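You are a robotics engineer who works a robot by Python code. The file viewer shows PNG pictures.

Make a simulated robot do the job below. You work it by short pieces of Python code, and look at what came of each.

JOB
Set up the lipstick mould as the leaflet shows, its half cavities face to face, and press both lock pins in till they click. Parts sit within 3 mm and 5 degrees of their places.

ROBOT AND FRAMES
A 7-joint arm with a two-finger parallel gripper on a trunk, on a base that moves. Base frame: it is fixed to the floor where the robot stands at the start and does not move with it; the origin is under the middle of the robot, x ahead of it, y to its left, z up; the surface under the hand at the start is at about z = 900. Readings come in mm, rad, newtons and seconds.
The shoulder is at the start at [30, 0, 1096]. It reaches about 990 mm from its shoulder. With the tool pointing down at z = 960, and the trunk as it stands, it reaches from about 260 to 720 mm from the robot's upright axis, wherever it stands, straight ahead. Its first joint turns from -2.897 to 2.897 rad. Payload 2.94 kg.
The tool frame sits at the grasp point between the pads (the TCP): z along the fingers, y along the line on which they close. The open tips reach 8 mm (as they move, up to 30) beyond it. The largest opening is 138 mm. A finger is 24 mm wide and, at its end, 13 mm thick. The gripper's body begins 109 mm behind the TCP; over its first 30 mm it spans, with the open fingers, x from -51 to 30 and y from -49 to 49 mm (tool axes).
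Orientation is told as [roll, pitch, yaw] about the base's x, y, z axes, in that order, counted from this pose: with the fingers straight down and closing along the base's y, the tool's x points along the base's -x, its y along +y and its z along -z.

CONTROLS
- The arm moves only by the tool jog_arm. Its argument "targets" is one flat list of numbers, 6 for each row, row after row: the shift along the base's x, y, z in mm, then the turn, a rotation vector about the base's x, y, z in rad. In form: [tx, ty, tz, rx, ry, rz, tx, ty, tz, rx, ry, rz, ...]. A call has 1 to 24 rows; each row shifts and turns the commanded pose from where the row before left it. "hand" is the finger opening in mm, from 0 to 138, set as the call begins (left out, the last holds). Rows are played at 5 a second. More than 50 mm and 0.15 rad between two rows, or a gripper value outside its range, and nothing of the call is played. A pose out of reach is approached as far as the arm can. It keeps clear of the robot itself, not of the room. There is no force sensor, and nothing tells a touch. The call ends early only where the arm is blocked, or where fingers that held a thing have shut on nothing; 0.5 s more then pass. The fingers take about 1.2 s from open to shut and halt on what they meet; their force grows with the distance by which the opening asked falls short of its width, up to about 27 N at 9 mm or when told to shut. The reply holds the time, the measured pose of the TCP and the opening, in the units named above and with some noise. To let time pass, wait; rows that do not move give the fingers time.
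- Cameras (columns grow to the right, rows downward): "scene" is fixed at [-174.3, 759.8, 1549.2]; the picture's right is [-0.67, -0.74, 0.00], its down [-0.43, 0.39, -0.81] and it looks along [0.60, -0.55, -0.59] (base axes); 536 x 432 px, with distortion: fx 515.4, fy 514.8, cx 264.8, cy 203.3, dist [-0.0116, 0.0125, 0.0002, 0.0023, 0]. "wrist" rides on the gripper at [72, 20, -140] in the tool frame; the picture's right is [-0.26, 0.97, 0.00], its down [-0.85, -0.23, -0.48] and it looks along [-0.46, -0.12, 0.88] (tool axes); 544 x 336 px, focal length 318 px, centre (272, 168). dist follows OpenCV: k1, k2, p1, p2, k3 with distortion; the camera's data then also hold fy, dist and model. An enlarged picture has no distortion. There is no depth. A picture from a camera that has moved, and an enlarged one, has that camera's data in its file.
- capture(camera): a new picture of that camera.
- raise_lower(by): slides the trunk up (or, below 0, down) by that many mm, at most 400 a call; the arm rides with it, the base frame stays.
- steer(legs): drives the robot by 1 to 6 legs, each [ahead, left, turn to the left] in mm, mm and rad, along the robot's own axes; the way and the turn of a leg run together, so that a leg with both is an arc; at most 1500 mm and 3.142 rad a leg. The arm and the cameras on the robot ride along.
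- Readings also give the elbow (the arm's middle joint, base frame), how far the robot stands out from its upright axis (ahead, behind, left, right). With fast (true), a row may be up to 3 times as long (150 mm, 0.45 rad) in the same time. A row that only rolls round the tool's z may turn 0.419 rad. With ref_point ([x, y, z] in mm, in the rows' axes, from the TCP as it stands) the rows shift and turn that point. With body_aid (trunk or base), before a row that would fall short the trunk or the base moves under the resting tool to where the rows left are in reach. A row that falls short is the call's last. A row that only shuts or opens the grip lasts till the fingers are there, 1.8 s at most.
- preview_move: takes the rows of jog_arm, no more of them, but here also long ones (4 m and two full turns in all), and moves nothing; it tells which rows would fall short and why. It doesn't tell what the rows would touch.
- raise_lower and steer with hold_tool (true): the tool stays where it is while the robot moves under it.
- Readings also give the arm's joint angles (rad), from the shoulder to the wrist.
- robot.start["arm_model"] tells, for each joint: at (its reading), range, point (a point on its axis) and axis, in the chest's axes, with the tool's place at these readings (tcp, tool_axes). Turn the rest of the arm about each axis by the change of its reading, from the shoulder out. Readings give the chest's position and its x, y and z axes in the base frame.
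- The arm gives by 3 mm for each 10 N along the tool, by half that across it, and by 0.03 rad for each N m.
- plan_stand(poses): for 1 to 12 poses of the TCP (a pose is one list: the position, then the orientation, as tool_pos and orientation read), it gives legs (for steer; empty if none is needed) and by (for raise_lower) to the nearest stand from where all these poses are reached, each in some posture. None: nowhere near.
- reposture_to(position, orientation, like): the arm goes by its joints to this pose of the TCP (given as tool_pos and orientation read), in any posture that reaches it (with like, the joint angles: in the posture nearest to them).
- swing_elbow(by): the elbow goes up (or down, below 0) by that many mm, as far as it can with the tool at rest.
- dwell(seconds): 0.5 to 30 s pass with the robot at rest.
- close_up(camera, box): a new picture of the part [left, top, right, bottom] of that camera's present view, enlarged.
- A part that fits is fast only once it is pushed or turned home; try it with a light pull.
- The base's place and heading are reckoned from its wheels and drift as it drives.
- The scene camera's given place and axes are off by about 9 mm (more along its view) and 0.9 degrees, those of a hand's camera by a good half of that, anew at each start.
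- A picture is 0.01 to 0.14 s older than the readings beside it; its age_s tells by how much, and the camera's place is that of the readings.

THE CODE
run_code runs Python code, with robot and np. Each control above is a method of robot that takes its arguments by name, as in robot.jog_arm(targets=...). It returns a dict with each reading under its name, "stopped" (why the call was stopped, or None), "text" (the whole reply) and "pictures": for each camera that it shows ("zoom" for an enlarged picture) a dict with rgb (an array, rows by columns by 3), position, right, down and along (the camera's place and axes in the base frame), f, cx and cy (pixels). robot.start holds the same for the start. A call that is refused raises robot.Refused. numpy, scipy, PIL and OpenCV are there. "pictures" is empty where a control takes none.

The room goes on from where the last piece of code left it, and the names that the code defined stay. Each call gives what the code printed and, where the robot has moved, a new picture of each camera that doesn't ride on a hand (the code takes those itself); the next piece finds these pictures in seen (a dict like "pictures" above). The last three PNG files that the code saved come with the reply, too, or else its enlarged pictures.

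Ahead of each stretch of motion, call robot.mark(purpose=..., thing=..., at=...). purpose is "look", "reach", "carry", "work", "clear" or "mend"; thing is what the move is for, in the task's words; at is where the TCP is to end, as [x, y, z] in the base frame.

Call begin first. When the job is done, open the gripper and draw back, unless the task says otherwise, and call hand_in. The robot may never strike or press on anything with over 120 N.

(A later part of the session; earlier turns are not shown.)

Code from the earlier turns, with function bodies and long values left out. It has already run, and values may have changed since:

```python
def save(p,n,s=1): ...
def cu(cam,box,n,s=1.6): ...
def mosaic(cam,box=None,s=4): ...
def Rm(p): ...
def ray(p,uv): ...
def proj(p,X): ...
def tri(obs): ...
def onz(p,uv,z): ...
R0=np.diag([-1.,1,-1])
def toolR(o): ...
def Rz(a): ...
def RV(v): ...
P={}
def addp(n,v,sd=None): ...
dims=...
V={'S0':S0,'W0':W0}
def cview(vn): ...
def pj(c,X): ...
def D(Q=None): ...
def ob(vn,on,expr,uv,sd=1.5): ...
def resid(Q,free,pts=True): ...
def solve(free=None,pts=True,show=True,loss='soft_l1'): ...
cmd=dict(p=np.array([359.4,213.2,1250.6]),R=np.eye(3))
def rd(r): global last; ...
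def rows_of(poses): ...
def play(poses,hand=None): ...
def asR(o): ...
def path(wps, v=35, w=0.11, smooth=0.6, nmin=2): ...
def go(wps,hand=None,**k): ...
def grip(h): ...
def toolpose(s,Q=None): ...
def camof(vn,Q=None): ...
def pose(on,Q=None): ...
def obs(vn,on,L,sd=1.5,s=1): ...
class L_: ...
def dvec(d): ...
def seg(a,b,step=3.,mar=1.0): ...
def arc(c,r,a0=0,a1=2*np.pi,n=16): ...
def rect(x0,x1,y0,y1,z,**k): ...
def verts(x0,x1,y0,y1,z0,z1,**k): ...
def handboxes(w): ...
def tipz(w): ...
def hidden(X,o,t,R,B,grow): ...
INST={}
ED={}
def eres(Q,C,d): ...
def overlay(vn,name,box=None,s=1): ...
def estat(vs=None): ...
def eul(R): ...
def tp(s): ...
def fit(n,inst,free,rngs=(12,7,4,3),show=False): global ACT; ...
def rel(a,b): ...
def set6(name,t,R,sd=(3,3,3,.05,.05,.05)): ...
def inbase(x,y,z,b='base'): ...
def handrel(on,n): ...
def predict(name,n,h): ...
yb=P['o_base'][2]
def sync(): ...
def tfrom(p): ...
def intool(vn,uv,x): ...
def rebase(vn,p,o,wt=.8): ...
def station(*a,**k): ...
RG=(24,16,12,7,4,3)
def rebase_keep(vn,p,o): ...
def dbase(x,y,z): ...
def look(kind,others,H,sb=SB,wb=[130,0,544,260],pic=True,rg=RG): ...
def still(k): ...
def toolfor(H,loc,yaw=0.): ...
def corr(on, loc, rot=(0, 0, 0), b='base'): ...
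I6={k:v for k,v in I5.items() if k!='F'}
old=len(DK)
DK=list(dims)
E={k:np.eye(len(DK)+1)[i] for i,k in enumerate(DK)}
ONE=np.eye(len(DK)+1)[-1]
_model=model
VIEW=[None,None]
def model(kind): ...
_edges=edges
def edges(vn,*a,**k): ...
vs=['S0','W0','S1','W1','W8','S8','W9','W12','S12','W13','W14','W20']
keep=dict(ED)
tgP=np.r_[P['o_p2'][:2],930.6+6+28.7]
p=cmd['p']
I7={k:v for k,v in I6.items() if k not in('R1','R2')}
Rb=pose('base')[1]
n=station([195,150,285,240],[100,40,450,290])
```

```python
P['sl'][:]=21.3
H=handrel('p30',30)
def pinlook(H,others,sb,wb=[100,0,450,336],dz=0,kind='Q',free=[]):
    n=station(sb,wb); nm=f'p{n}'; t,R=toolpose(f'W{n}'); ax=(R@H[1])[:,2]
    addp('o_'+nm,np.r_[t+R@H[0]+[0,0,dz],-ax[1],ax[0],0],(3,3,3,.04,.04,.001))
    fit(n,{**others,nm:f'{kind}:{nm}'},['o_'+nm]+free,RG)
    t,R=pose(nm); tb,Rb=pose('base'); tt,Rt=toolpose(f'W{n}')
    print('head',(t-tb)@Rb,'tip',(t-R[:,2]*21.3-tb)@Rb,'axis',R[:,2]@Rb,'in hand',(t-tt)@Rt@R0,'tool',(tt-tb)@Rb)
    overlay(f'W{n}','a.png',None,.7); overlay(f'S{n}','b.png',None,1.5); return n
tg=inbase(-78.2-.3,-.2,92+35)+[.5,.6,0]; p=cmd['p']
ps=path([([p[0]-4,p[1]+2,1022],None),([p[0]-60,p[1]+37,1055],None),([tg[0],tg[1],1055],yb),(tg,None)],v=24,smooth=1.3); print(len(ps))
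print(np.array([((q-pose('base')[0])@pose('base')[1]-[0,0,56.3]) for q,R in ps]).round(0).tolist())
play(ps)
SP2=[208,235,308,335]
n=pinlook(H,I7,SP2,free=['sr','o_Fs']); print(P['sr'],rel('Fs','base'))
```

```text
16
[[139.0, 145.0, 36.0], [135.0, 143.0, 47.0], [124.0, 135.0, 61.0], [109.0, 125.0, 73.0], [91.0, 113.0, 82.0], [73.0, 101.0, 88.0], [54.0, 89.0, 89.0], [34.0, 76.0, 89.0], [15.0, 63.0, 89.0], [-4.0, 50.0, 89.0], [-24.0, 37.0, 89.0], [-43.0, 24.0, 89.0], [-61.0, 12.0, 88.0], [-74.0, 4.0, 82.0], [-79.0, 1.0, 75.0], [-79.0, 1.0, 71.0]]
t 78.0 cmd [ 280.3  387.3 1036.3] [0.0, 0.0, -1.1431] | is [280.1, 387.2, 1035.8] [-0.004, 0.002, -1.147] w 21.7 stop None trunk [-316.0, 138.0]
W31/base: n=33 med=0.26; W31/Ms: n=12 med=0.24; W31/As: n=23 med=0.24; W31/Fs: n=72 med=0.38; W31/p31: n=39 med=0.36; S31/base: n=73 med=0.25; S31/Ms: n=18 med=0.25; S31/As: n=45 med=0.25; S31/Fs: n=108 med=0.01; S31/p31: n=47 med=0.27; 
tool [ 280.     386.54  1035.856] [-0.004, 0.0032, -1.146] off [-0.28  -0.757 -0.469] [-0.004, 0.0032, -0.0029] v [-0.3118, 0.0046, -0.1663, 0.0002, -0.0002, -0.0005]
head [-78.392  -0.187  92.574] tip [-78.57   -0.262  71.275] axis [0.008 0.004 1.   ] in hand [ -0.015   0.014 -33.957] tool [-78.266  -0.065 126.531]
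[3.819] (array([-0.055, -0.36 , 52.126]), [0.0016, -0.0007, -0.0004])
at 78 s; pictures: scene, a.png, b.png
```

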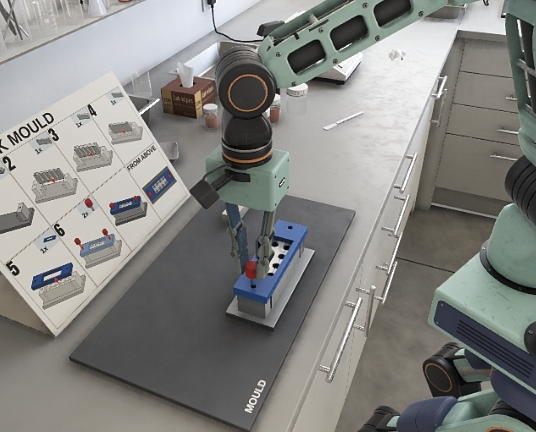

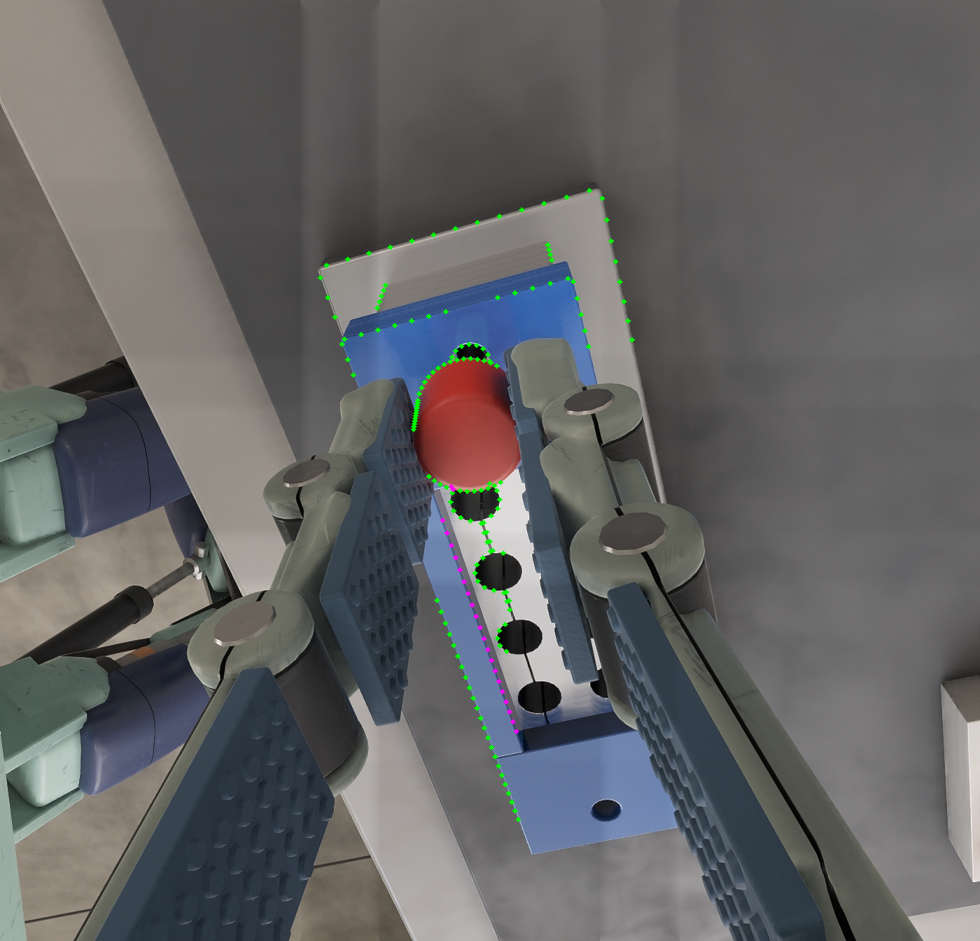

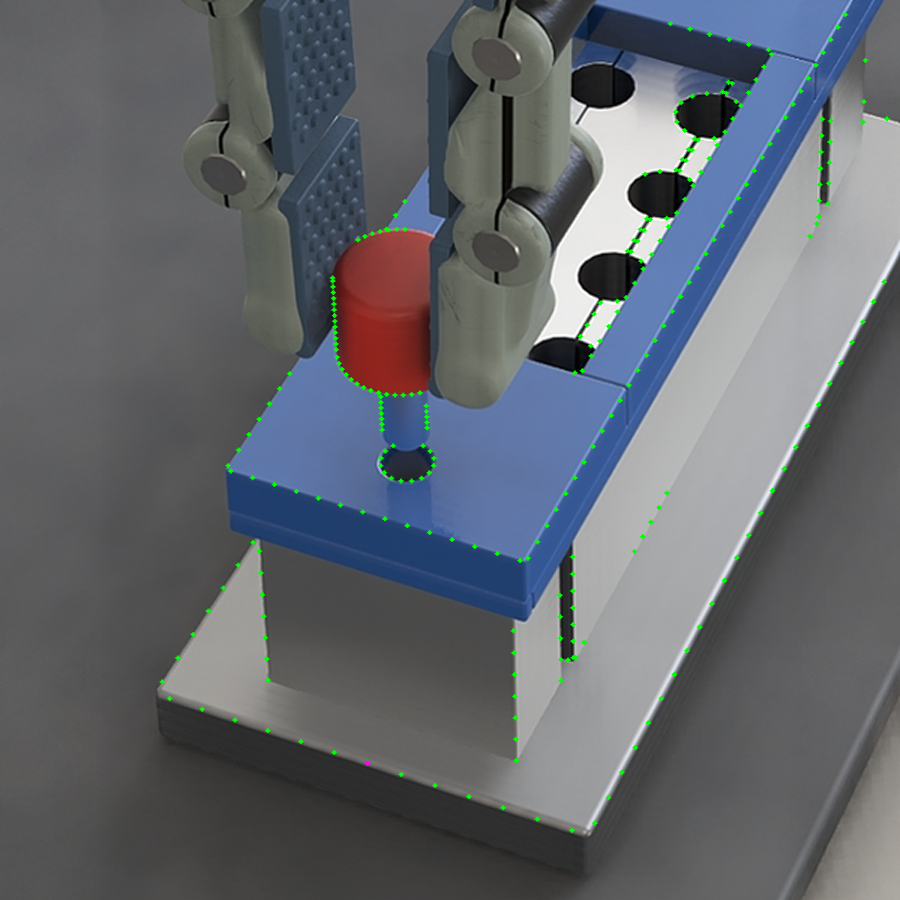

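```python
H=handrel('p31',31)
robot.mark(purpose='work',thing='first lock pin, pressed in till it clicks',at=inbase(-78.2,0,66.7+34.2).tolist())
p=cmd['p'].copy(); Rg=RV(dbase(.003,-.003,0))@cmd['R']
go([(p+dbase(.15,0,-4),Rg),(p+dbase(.1,0,-25.9),None)],v=4)
n=pinlook(H,I7,SP2,kind='P')
```

```text
t 79.8 cmd [ 280.3  387.2 1010.4] [0.003, -0.003, -1.1431] | is [281.5, 386.3, 1015.9] [0.004, -0.001, -1.146] w 21.7 stop None trunk [-316.0, 138.0]
W32/base: n=32 med=0.53; W32/Ms: n=13 med=0.24; W32/As: n=24 med=0.24; W32/Fs: n=57 med=0.51; W32/p32: n=39 med=0.27; S32/base: n=74 med=0.25; S32/Ms: n=15 med=0.25; S32/As: n=37 med=0.25; S32/Fs: n=81 med=0.00; S32/p32: n=35 med=0.44; 
tool [ 279.979  386.777 1015.325] [0.0033, -0.0007, -1.1462] off [-0.342 -0.429  4.901] [0.0003, 0.0023, -0.0031] v [0.9754, -0.5969, 0.4782, 0.0002, 0.0003, 0.0008]
head [-78.522   0.118  72.091] tip [-78.647   0.226  50.792] axis [ 0.006 -0.005  1.   ] in hand [ -0.058  -0.009 -33.91 ] tool [-78.49    0.015 106.001]
at 80 s; pictures: scene, a.png, b.png
```

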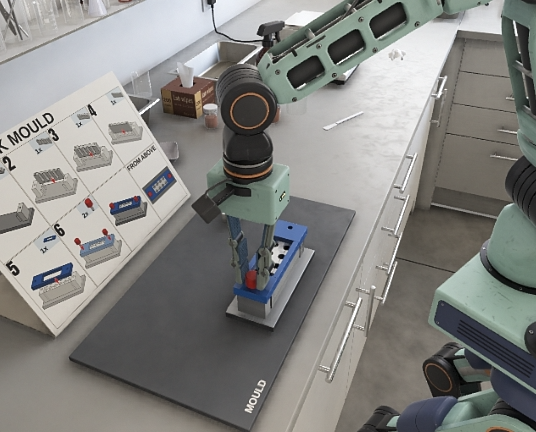

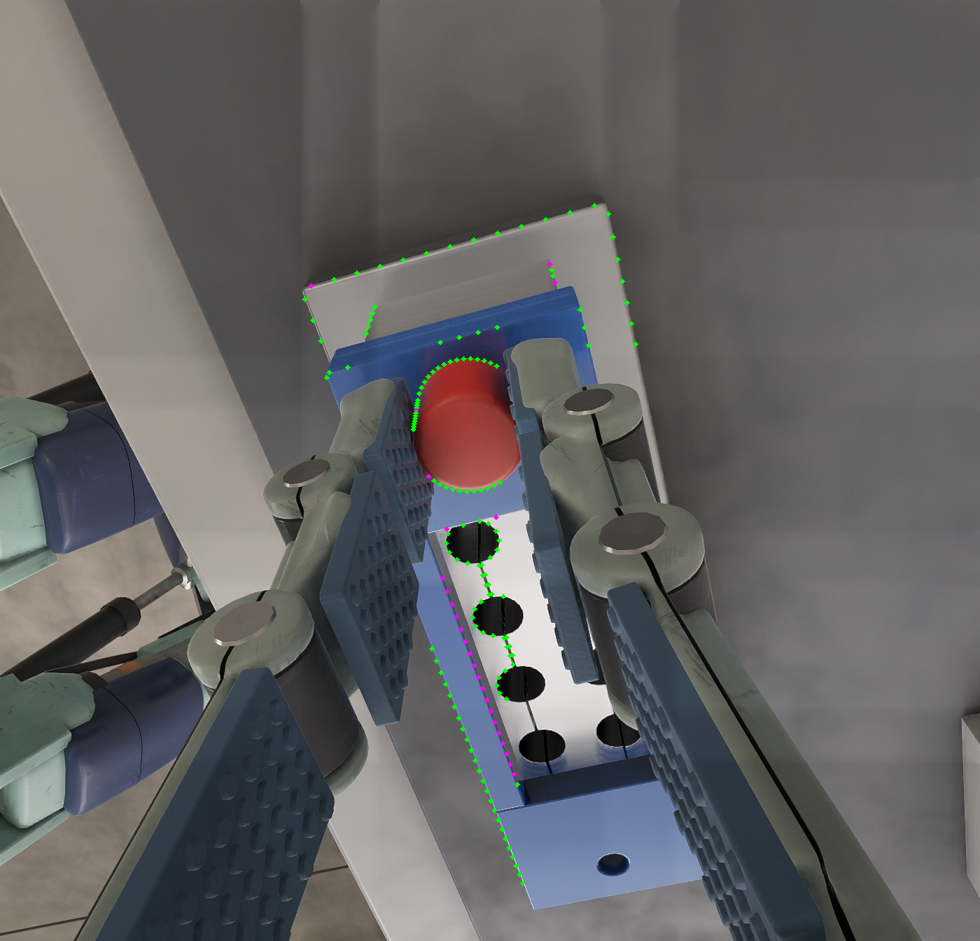

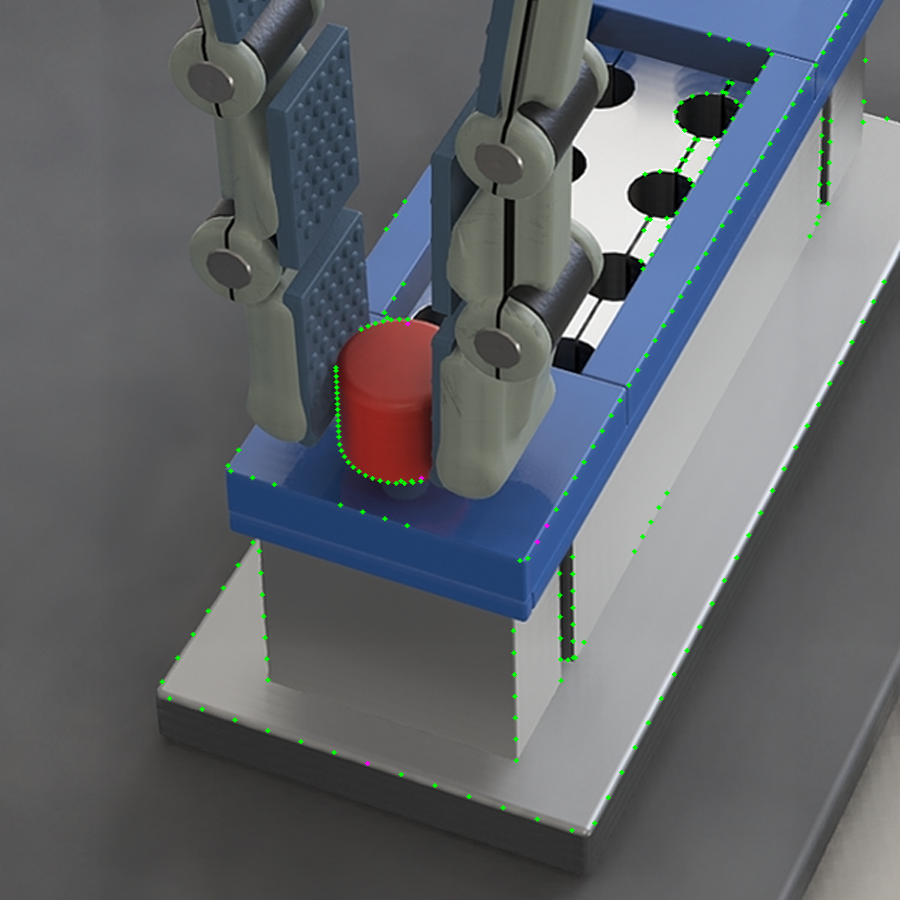

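```python
go([(cmd['p']+[0,0,-4],None)],v=2)
n=pinlook(H,I7,SP2,kind='P')
```

```text
t 80.8 cmd [ 280.3  387.2 1006.4] [0.003, -0.003, -1.1431] | is [280.2, 386.8, 1012.4] [0.005, -0.001, -1.146] w 21.7 stop None trunk [-316.0, 138.0]
W33/base: n=31 med=0.79; W33/Ms: n=13 med=0.24; W33/As: n=24 med=0.24; W33/Fs: n=60 med=0.54; W33/p33: n=39 med=0.26; S33/base: n=74 med=0.25; S33/Ms: n=13 med=0.25; S33/As: n=37 med=0.25; S33/Fs: n=80 med=0.00; S33/p33: n=36 med=0.30; 
tool [ 279.923  386.856 1011.839] [0.0042, -0.0001, -1.146] off [-0.398 -0.35   5.415] [0.0011, 0.0029, -0.0029] v [0.1165, 0.0226, 0.5804, -0.0002, -0.0, 0.0003]
head [-78.593   0.087  68.48 ] tip [-78.788   0.209  47.181] axis [ 0.009 -0.006  1.   ] in hand [ -0.011  -0.051 -34.035] tool [-78.585  -0.003 102.515]
at 81 s; pictures: scene, a.png, b.png
```

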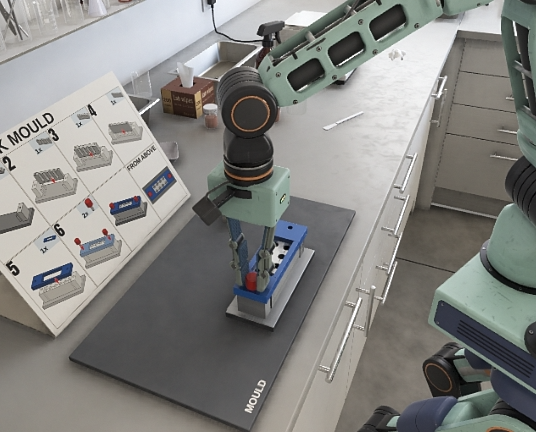

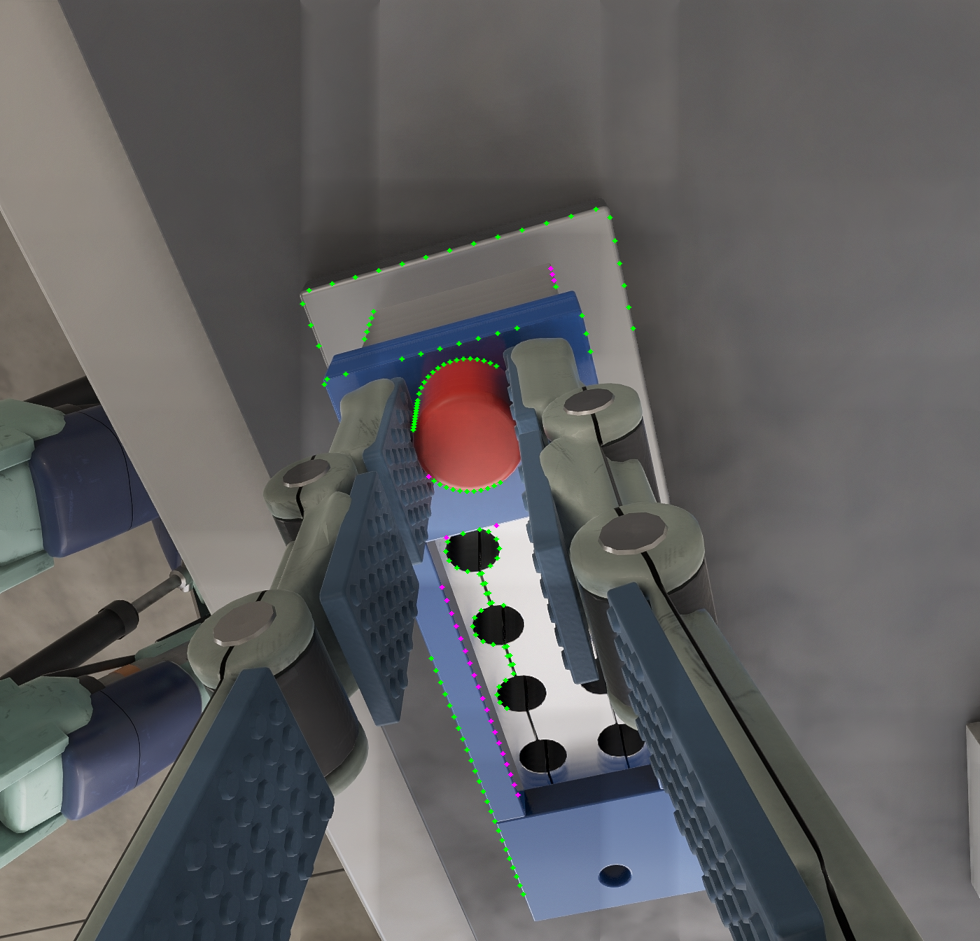

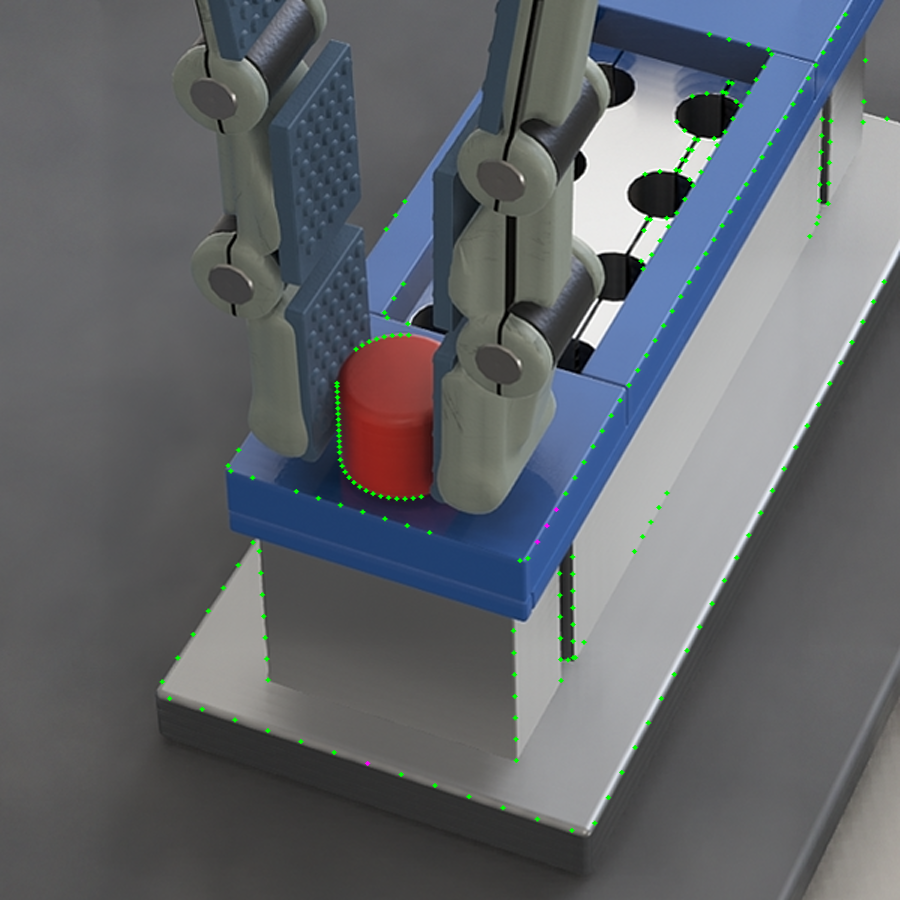

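```python
r=go([(cmd['p']+[0,0,-4.5],None)],v=2); print(r['text'])
n=pinlook(H,I7,SP2,kind='P')
```

```text
t 81.7 cmd [ 280.3  387.2 1001.9] [0.003, -0.003, -1.1431] | is [279.9, 387.6, 1010.2] [0.005, 0.001, -1.146] w 21.7 stop None trunk [-316.0, 138.0]
t: 81.7
tool_pos: [279.9, 387.6, 1010.2]
orientation: [0.005, 0.001, -1.146]
width: 21.7
joint angles: [-0.967, 0.309, 0.038, 1.794, -0.017, 1.037, 2.155]
elbow: [110.1, 115.7, 1430.5]
joints allow a turn about the tool's z of: [0.873, -6.109]
trunk travel left (down, up): [-316.0, 138.0]
robot x, y, heading: [-3.4, -0.4, -0.005]
stands out: [335.0, 283.0, 482.0, 283.0]
chest position: [-1.3, -0.8, 1095.5]
chest axes: [[1.0, 0.0, 0.0009], [0.0, 1.0, 0.0013], [-0.0009, -0.0013, 1.0]]
W34/base: n=31 med=0.76; W34/Ms: n=13 med=0.24; W34/As: n=24 med=0.24; W34/Fs: n=62 med=0.51; W34/p34: n=24 med=0.27; S34/base: n=74 med=0.25; S34/Ms: n=13 med=0.25; S34/As: n=37 med=0.25; S34/Fs: n=81 med=0.00; S34/p34: n=22 med=0.52; 
tool [ 279.882  386.981 1010.009] [0.005, 0.0004, -1.1461] off [-0.439 -0.225  8.085] [0.002, 0.0034, -0.0031] v [-0.4246, -0.1145, 0.3855, 0.0001, -0.0004, -0.0003]
head [-78.653   0.017  66.236] tip [-79.053   0.113  44.94 ] axis [ 0.019 -0.005  1.   ] in hand [  0.076  -0.166 -34.448] tool [-78.716   0.011 100.685]
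at 82 s; pictures: scene, a.png, b.png
```

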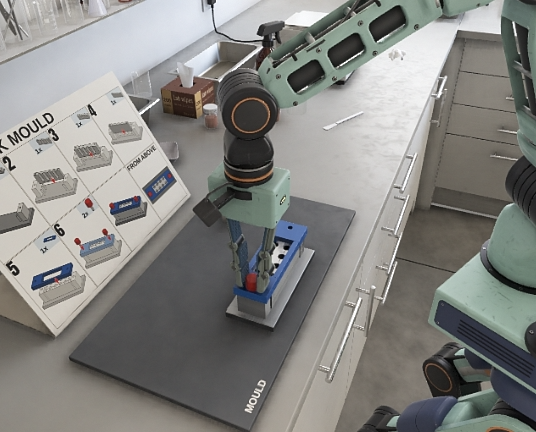

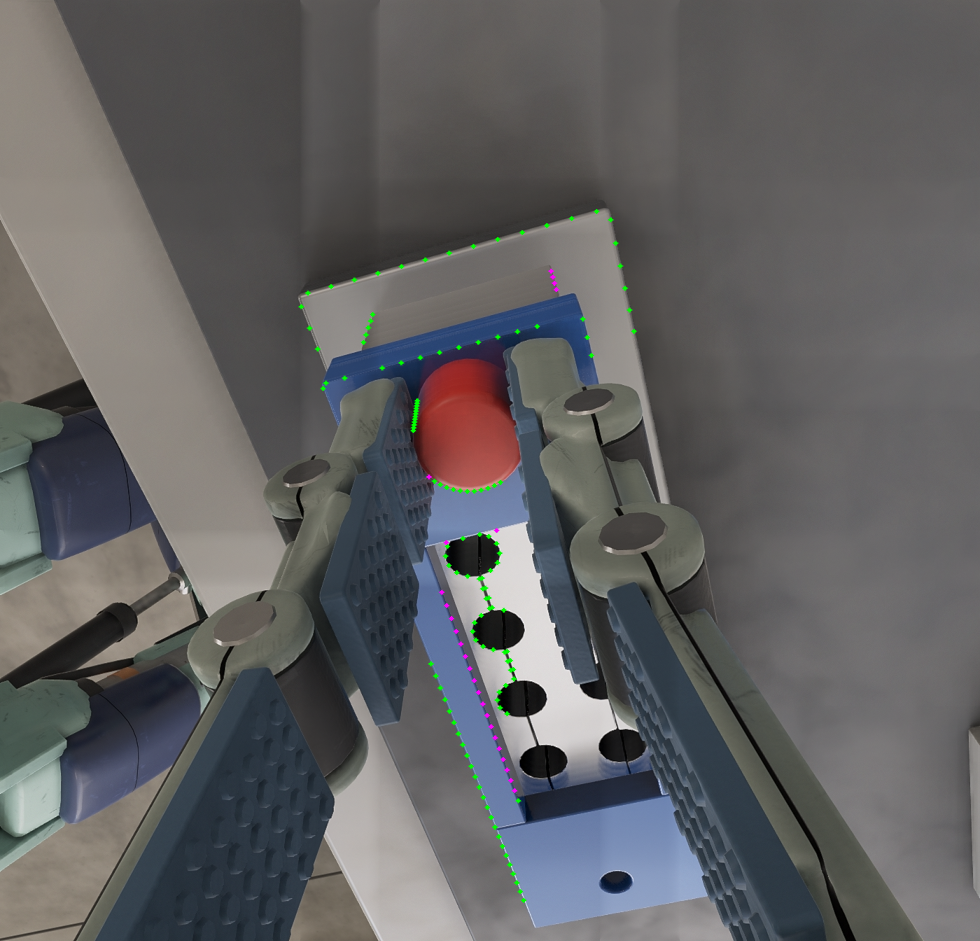

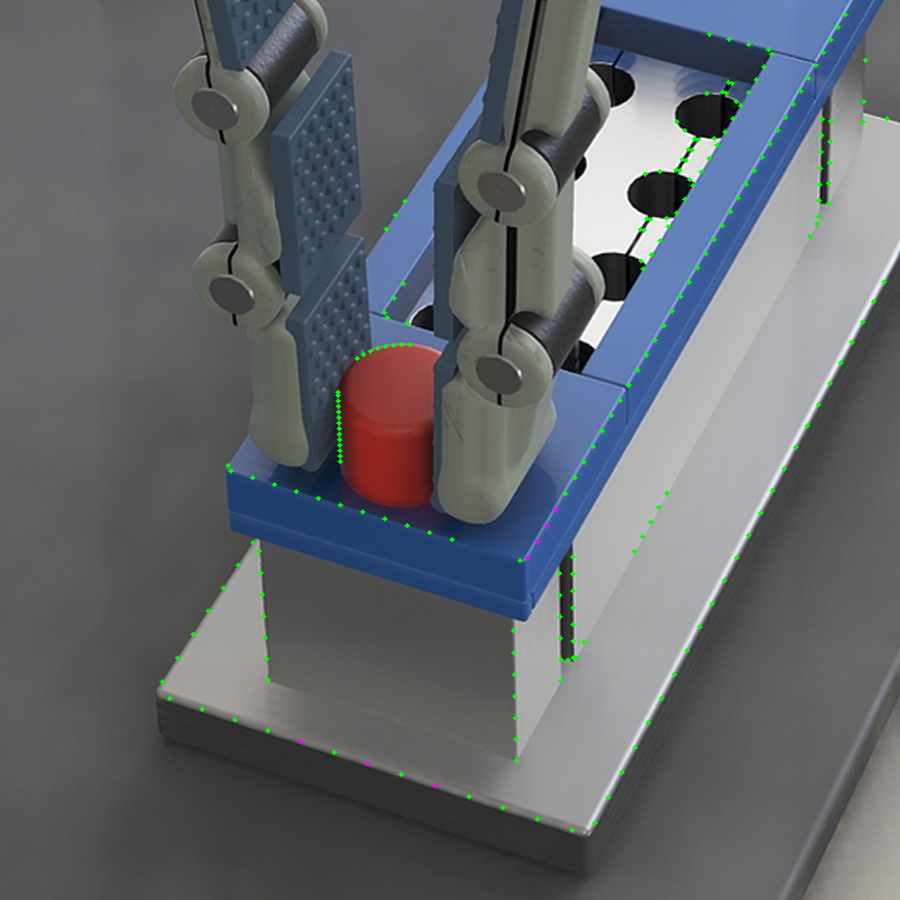

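```python
robot.mark(purpose='work',thing='first lock pin, light pull to check it holds',at=[280.3,387.2,1010.3])
go([([cmd['p'][0],cmd['p'][1],1012.4],None)],v=3.5)
n=pinlook(H,I7,SP2,kind='P')
```

```text
t 82.8 cmd [ 280.3  387.2 1012.4] [0.003, -0.003, -1.1431] | is [280.0, 387.7, 1010.3] [0.004, -0.001, -1.146] w 21.7 stop None trunk [-316.0, 138.0]
W35/base: n=31 med=1.03; W35/Ms: n=13 med=0.24; W35/As: n=24 med=0.24; W35/Fs: n=61 med=0.51; W35/p35: n=23 med=0.26; S35/base: n=74 med=0.25; S35/Ms: n=14 med=0.25; S35/As: n=37 med=0.25; S35/Fs: n=81 med=0.00; S35/p35: n=22 med=0.48; 
tool [ 279.927  387.011 1009.846] [0.0029, -0.0022, -1.146] off [-0.394 -0.195 -2.554] [-0.0001, 0.0008, -0.003] v [-0.4064, -0.0728, 0.2522, 0.0001, -0.0003, -0.0005]
head [-78.649   0.065  66.256] tip [-78.962   0.154  44.958] axis [ 0.015 -0.004  1.   ] in hand [ -0.001  -0.098 -34.266] tool [-78.724   0.065 100.521]
at 83 s; pictures: scene, a.png, b.png
```

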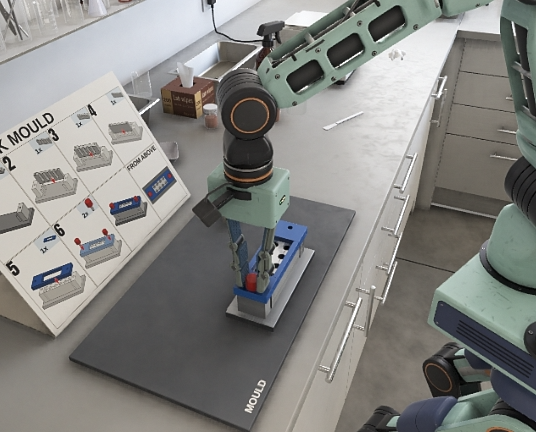

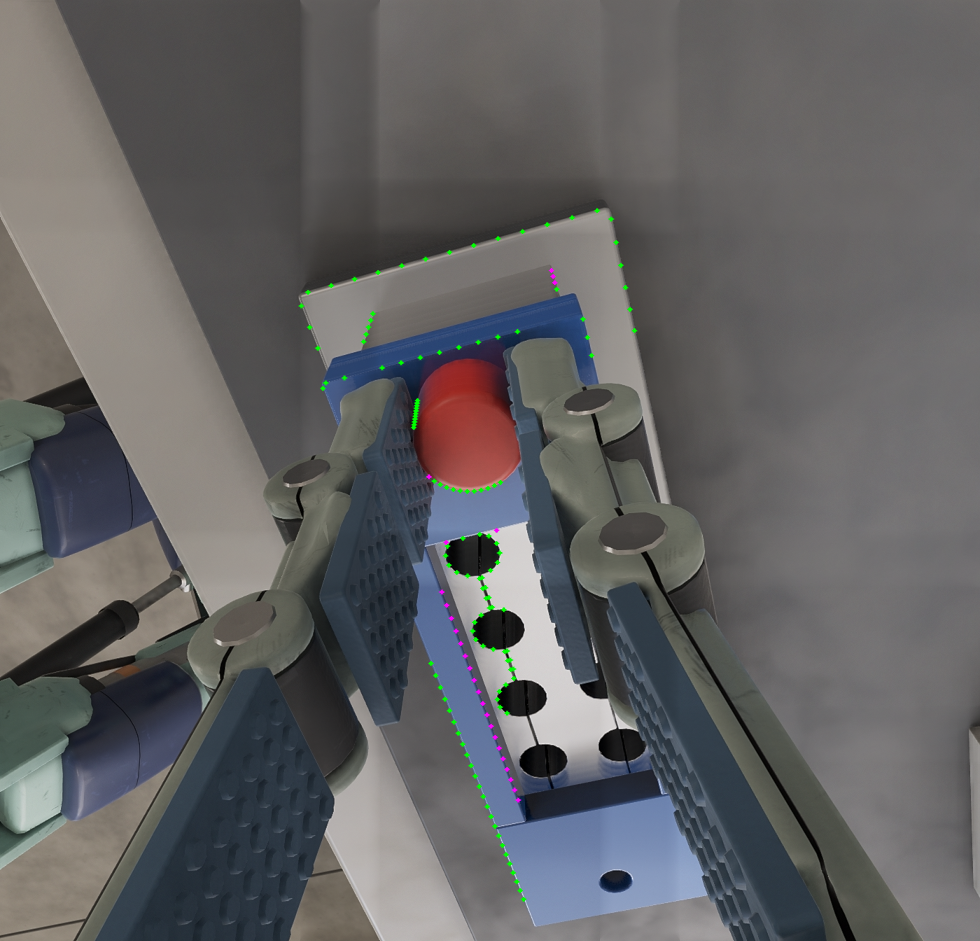

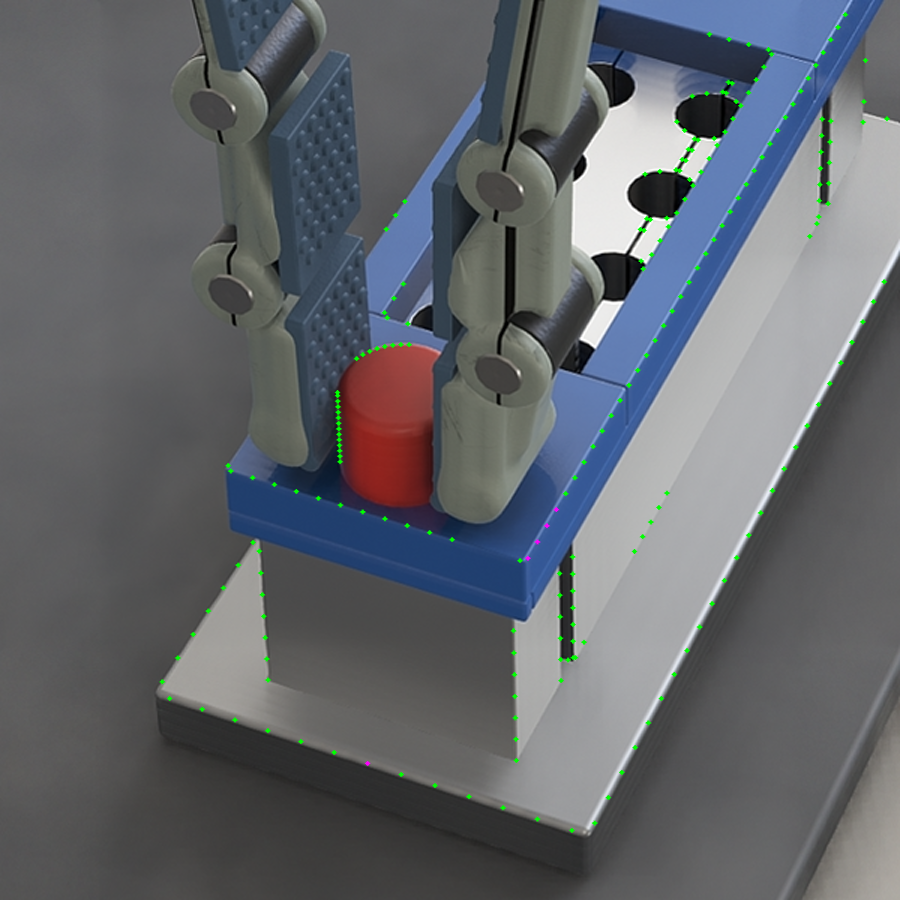

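```python
robot.mark(purpose='clear',thing='first lock pin',at=(cmd['p']+[0,0,30]).tolist())
grip(38)
tgP=np.r_[P['o_p1'][:2],930.6+6+28.7]
robot.mark(purpose='reach',thing='second lock pin',at=tgP.tolist())
p=cmd['p']
ps=path([([p[0],p[1],1046],None),([tgP[0]+.5,tgP[1]+.6,1008],yb+.002),(tgP+[.5,.6,15],None)],v=30,smooth=.7)
print(np.array([((q-pose('base')[0])@pose('base')[1]-[0,0,29.5]) for q,R in ps]).round(0).tolist())
play(ps)
n=station([200,140,290,240]); I8={**I7}
fit(n,{**I8,'p1':'P:p1'},[],RG)
print('tool to pin',(toolpose(f'W{n}')[0]-pose('p1')[0])@Rb,rel(f'T:W{n}','base')[1])
overlay(f'W{n}','a.png',None,.55); overlay(f'S{n}','b.png',None,.9)
```

```text
t 83.8 cmd [ 280.3  387.2 1012.4] [0.003, -0.003, -1.1431] | is [280.8, 386.5, 1012.2] [0.002, -0.001, -1.146] w 37.6 stop None trunk [-316.0, 138.0]
[[-79.0, 1.0, 84.0], [-72.0, 4.0, 103.0], [-49.0, 16.0, 103.0], [-24.0, 30.0, 99.0], [2.0, 44.0, 96.0], [27.0, 58.0, 92.0], [53.0, 72.0, 89.0], [79.0, 86.0, 85.0], [104.0, 100.0, 81.0], [130.0, 114.0, 78.0], [156.0, 127.0, 74.0], [180.0, 141.0, 69.0], [190.0, 146.0, 52.0], [190.0, 146.0, 41.0]]
t 87.0 cmd [524.4 203.2 980.3] [0.0, 0.0, -1.1411] | is [524.4, 202.5, 980.0] [-0.002, 0.002, -1.145] w 37.6 stop None trunk [-316.0, 138.0]
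W36/base: n=8 med=0.25; W36/p1: n=67 med=0.24; S36/Fs: n=36 med=0.12; S36/p1: n=62 med=0.25; 
tool [524.613 201.797 980.139] [-0.0029, 0.0021, -1.1452] off [ 0.259 -1.374 -0.161] [-0.0029, 0.0021, -0.0041] v [-0.6522, 0.018, -0.176, 0.0003, -0.0, -0.0003]
tool to pin [ 1.019  0.369 49.543] [-0.0029, 0.0021, -0.0029]
at 87 s; pictures: scene, a.png, b.png
```

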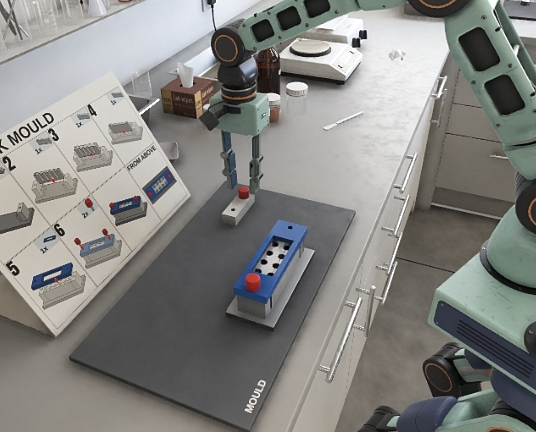

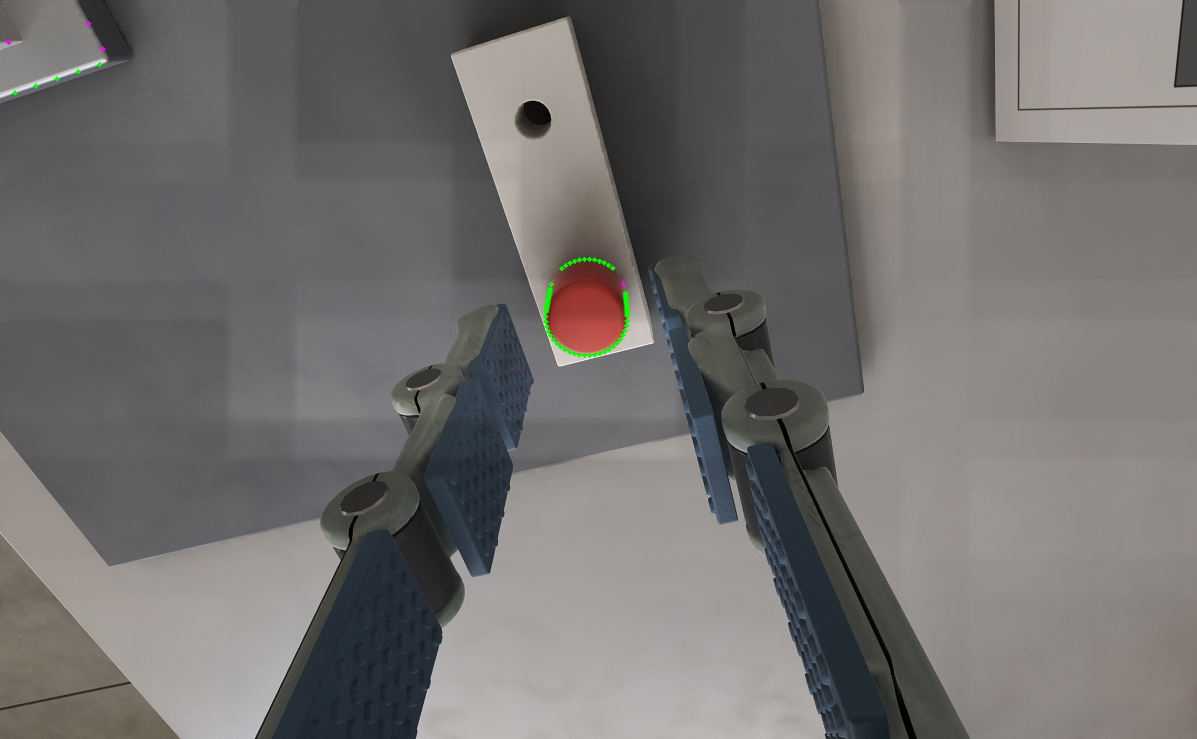

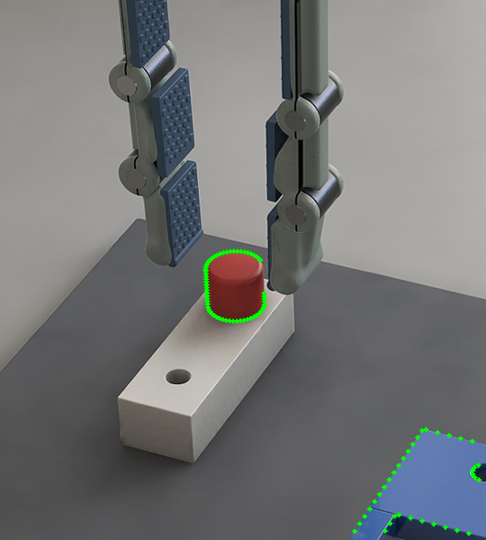

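```python
go([(cmd['p']+dbase(-.9,-.25,-14.7),None)],v=6)
grip(0); rd(robot.dwell(seconds=1.0))
tg=inbase(78.2,-.2,92+34.3)+[.3,.7,0.3]; p=cmd['p']
robot.mark(purpose='carry',thing='second lock pin to its hole in the frame',at=tg.tolist())
ps=path([([p[0],p[1],1022],None),([p[0]-55,p[1]+13,1054],None),([tg[0],tg[1],1054],yb),(tg,None)],v=18,smooth=1.6); print(len(ps))
print(np.array([((q-pose('base')[0])@pose('base')[1]-[0,0,55.6]) for q,R in ps]).round(0).tolist())
play(ps)
SP1=[240,185,330,275]
n=pinlook(H,I7,SP1,free=['o_Fs']); print(rel('Fs','base'))
```

```text
t 88.2 cmd [523.8 203.9 965.6] [0.0, 0.0, -1.1411] | is [524.2, 204.1, 965.5] [-0.002, 0.0, -1.145] w 37.6 stop None trunk [-316.0, 138.0]
t 88.9 cmd [523.8 203.9 965.6] [0.0, 0.0, -1.1411] | is [522.6, 203.8, 966.2] [-0.001, 0.0, -1.145] w 21.5 stop None trunk [-316.0, 138.0]
t 89.9 cmd [523.8 203.9 965.6] [0.0, 0.0, -1.1411] | is [522.5, 203.8, 966.2] [-0.002, 0.0, -1.145] w 21.5 stop None trunk [-316.0, 138.0]
18
[[189.0, 146.0, 4.0], [189.0, 146.0, 12.0], [189.0, 146.0, 26.0], [188.0, 144.0, 43.0], [184.0, 139.0, 57.0], [177.0, 130.0, 68.0], [167.0, 118.0, 77.0], [157.0, 105.0, 84.0], [147.0, 92.0, 88.0], [136.0, 78.0, 89.0], [126.0, 63.0, 89.0], [115.0, 49.0, 89.0], [104.0, 35.0, 89.0], [93.0, 20.0, 89.0], [85.0, 9.0, 85.0], [79.0, 3.0, 79.0], [78.0, 0.0, 74.0], [78.0, 0.0, 71.0]]
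t 94.0 cmd [ 345.2  244.9 1035.9] [0.0, 0.0, -1.1431] | is [346.1, 243.8, 1036.2] [-0.002, 0.0, -1.143] w 21.5 stop None trunk [-316.0, 138.0]
W37/base: n=16 med=0.50; W37/Bs: n=17 med=0.24; W37/Ms: n=36 med=0.25; W37/As: n=21 med=0.01; W37/Fs: n=82 med=0.26; W37/p37: n=40 med=0.25; S37/base: n=24 med=0.25; S37/Bs: n=21 med=0.25; S37/Ms: n=64 med=0.25; S37/As: n=30 med=0.25; S37/Fs: n=160 med=0.24; S37/p37: n=42 med=0.26; 
tool [ 344.95   243.989 1036.046] [-0.0026, 0.0011, -1.1445] off [-0.232 -0.872  0.122] [-0.0026, 0.0011, -0.0015] v [0.3664, -0.4326, 0.2551, 0.0001, -0.0002, 0.0002]
head [78.38  -0.174 92.164] tip [78.336 -0.101 70.864] axis [ 0.002 -0.003  1.   ] in hand [  0.033   0.125 -34.558] tool [ 78.384  -0.21  126.722]
(array([-0.187, -0.263, 52.166]), [0.0023, 0.0004, -0.0001])
at 94 s; pictures: scene, a.png, b.png
```

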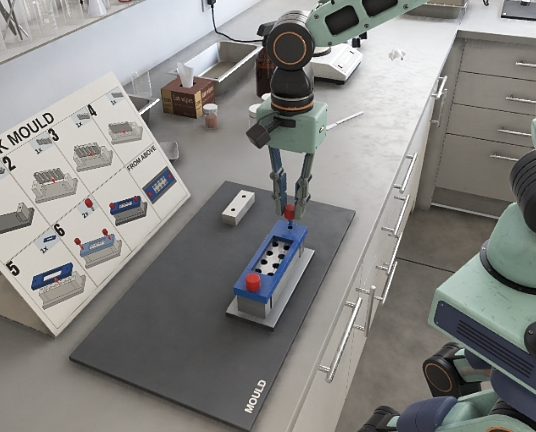

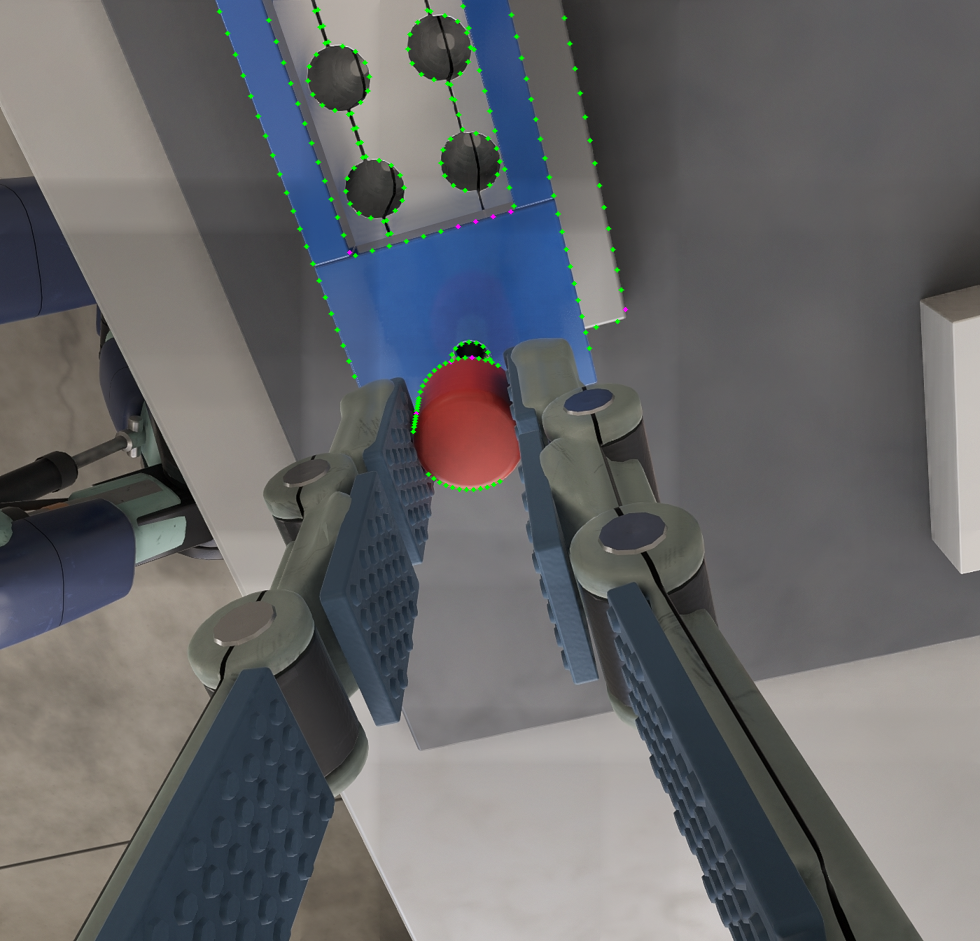

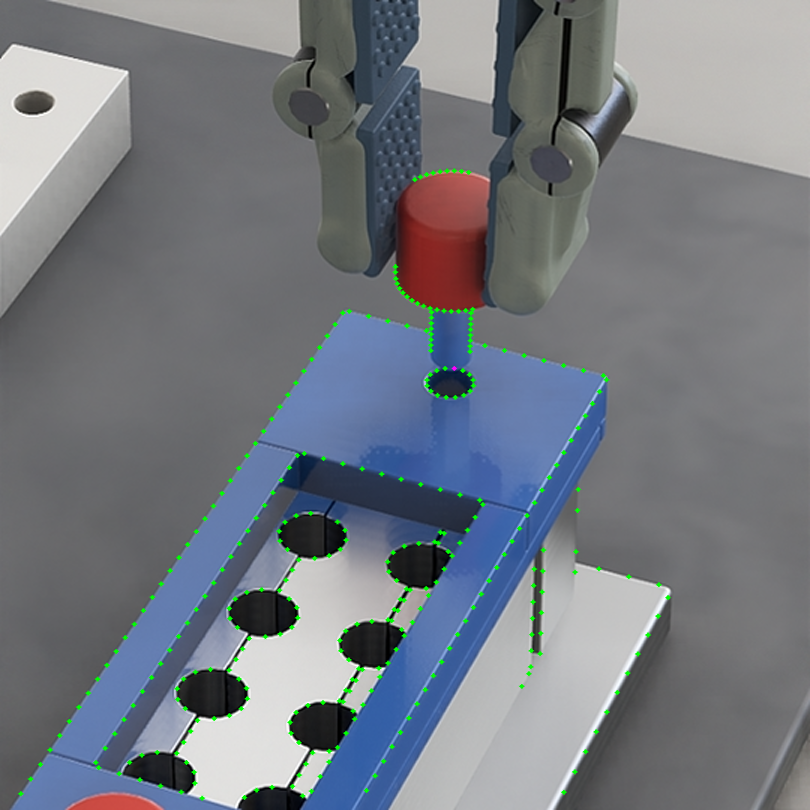

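```python
H=handrel('p37',37)
robot.mark(purpose='work',thing='second lock pin, pressed in till it clicks',at=inbase(78.2,0,66.7+34.5).tolist())
p=cmd['p'].copy(); Rg=RV(dbase(.001,-.002,0))@cmd['R']
go([(p+dbase(-.15,0.05,-4),Rg),(p+dbase(-.15,.1,-34.3),None)],v=3.5)
n=pinlook(H,I7,SP1,kind='P')
```

```text
t 96.5 cmd [ 345.2  245.  1001.6] [0.001, -0.002, -1.1431] | is [345.1, 244.4, 1009.3] [0.004, 0.004, -1.144] w 21.5 stop None trunk [-316.0, 138.0]
W38/base: n=14 med=0.74; W38/Bs: n=17 med=0.28; W38/Ms: n=36 med=0.27; W38/As: n=21 med=0.23; W38/Fs: n=70 med=0.23; W38/p38: n=38 med=0.24; S38/base: n=24 med=0.25; S38/Bs: n=21 med=0.25; S38/Ms: n=64 med=0.25; S38/As: n=29 med=0.25; S38/Fs: n=125 med=0.25; S38/p38: n=15 med=0.47; 
tool [ 344.874  244.309 1010.298] [0.0029, 0.0035, -1.145] off [-0.337 -0.73   8.674] [0.0019, 0.0055, -0.0019] v [-0.236, 0.048, -0.8783, 0.0002, 0.0003, -0.0003]
head [77.821 -0.002 66.792] tip [77.687  0.084 45.492] axis [ 0.006 -0.004  1.   ] in hand [ -0.123   0.044 -34.183] tool [ 78.062  -0.146 100.974]
at 97 s; pictures: scene, a.png, b.png
```

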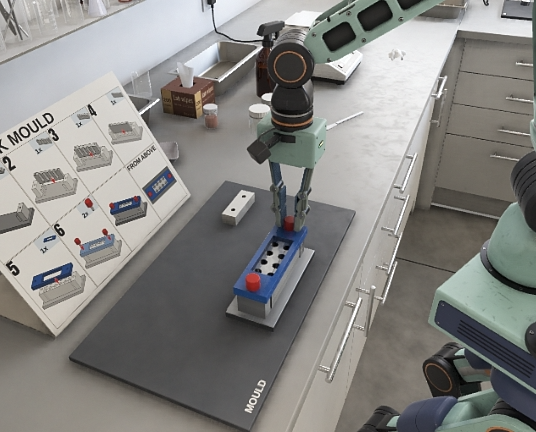

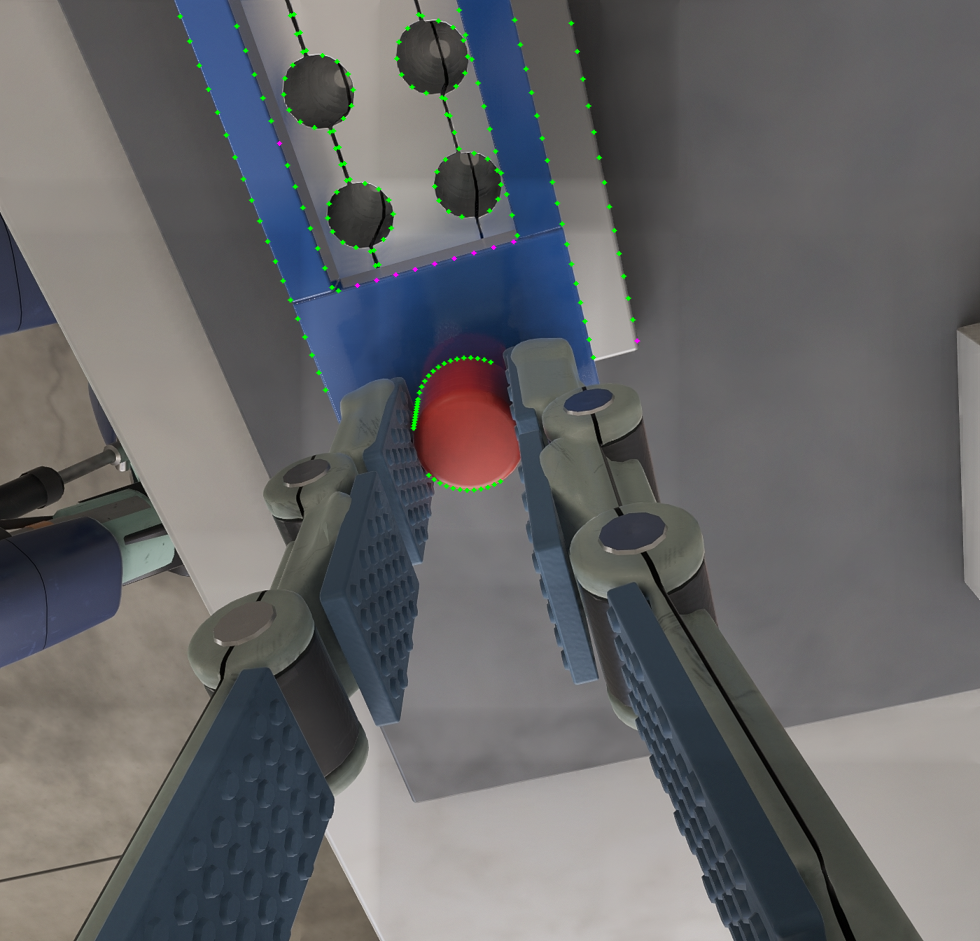

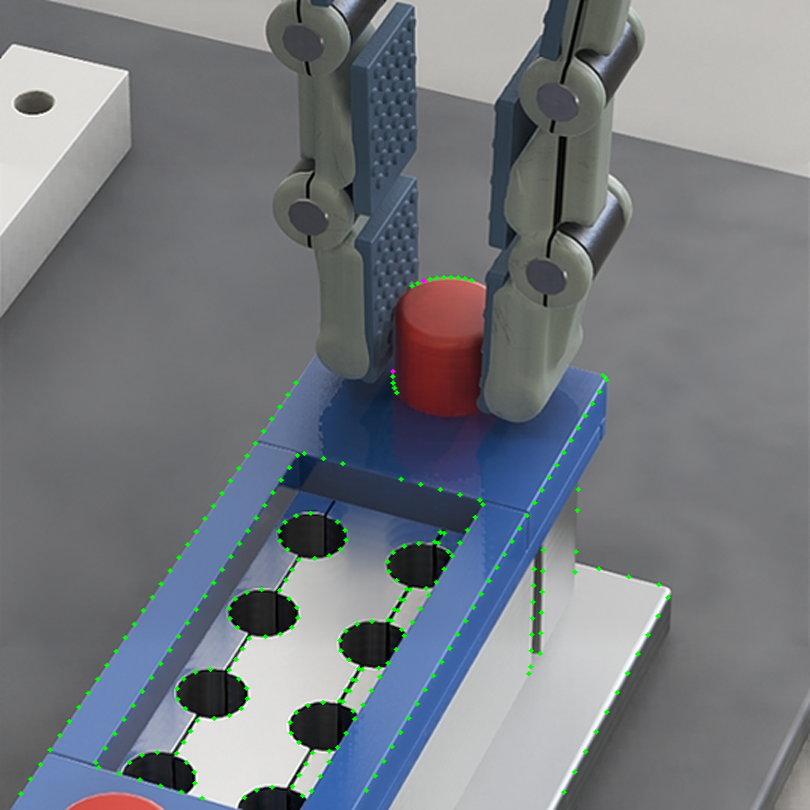

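```python
robot.mark(purpose='work',thing='second lock pin, light pull to check it holds',at=[345.0,244.5,1010.4])
go([([cmd['p'][0],cmd['p'][1],1012.3],None)],v=3.5)
n=pinlook(H,I7,SP1,kind='P')
```

```text
t 97.7 cmd [ 345.2  245.  1012.3] [0.001, -0.002, -1.1431] | is [345.2, 244.5, 1009.3] [-0.001, 0.004, -1.146] w 21.5 stop None trunk [-316.0, 138.0]
W39/base: n=14 med=0.37; W39/Bs: n=17 med=0.25; W39/Ms: n=36 med=0.26; W39/As: n=21 med=0.25; W39/Fs: n=70 med=0.25; W39/p39: n=38 med=0.25; S39/base: n=24 med=0.25; S39/Bs: n=21 med=0.25; S39/Ms: n=64 med=0.25; S39/As: n=29 med=0.25; S39/Fs: n=126 med=0.25; S39/p39: n=13 med=0.28; 
tool [ 345.023  244.415 1010.352] [-0.0008, 0.004, -1.1455] off [-0.188 -0.624 -1.948] [-0.0018, 0.006, -0.0024] v [-0.0643, -0.0753, -0.5565, 0.0001, 0.0002, -0.0006]
head [77.8    0.052 66.807] tip [77.666  0.055 45.507] axis [ 0.006 -0.     1.   ] in hand [ -0.092   0.045 -34.221] tool [ 78.027   0.033 101.028]
at 98 s; pictures: scene, a.png, b.png
```

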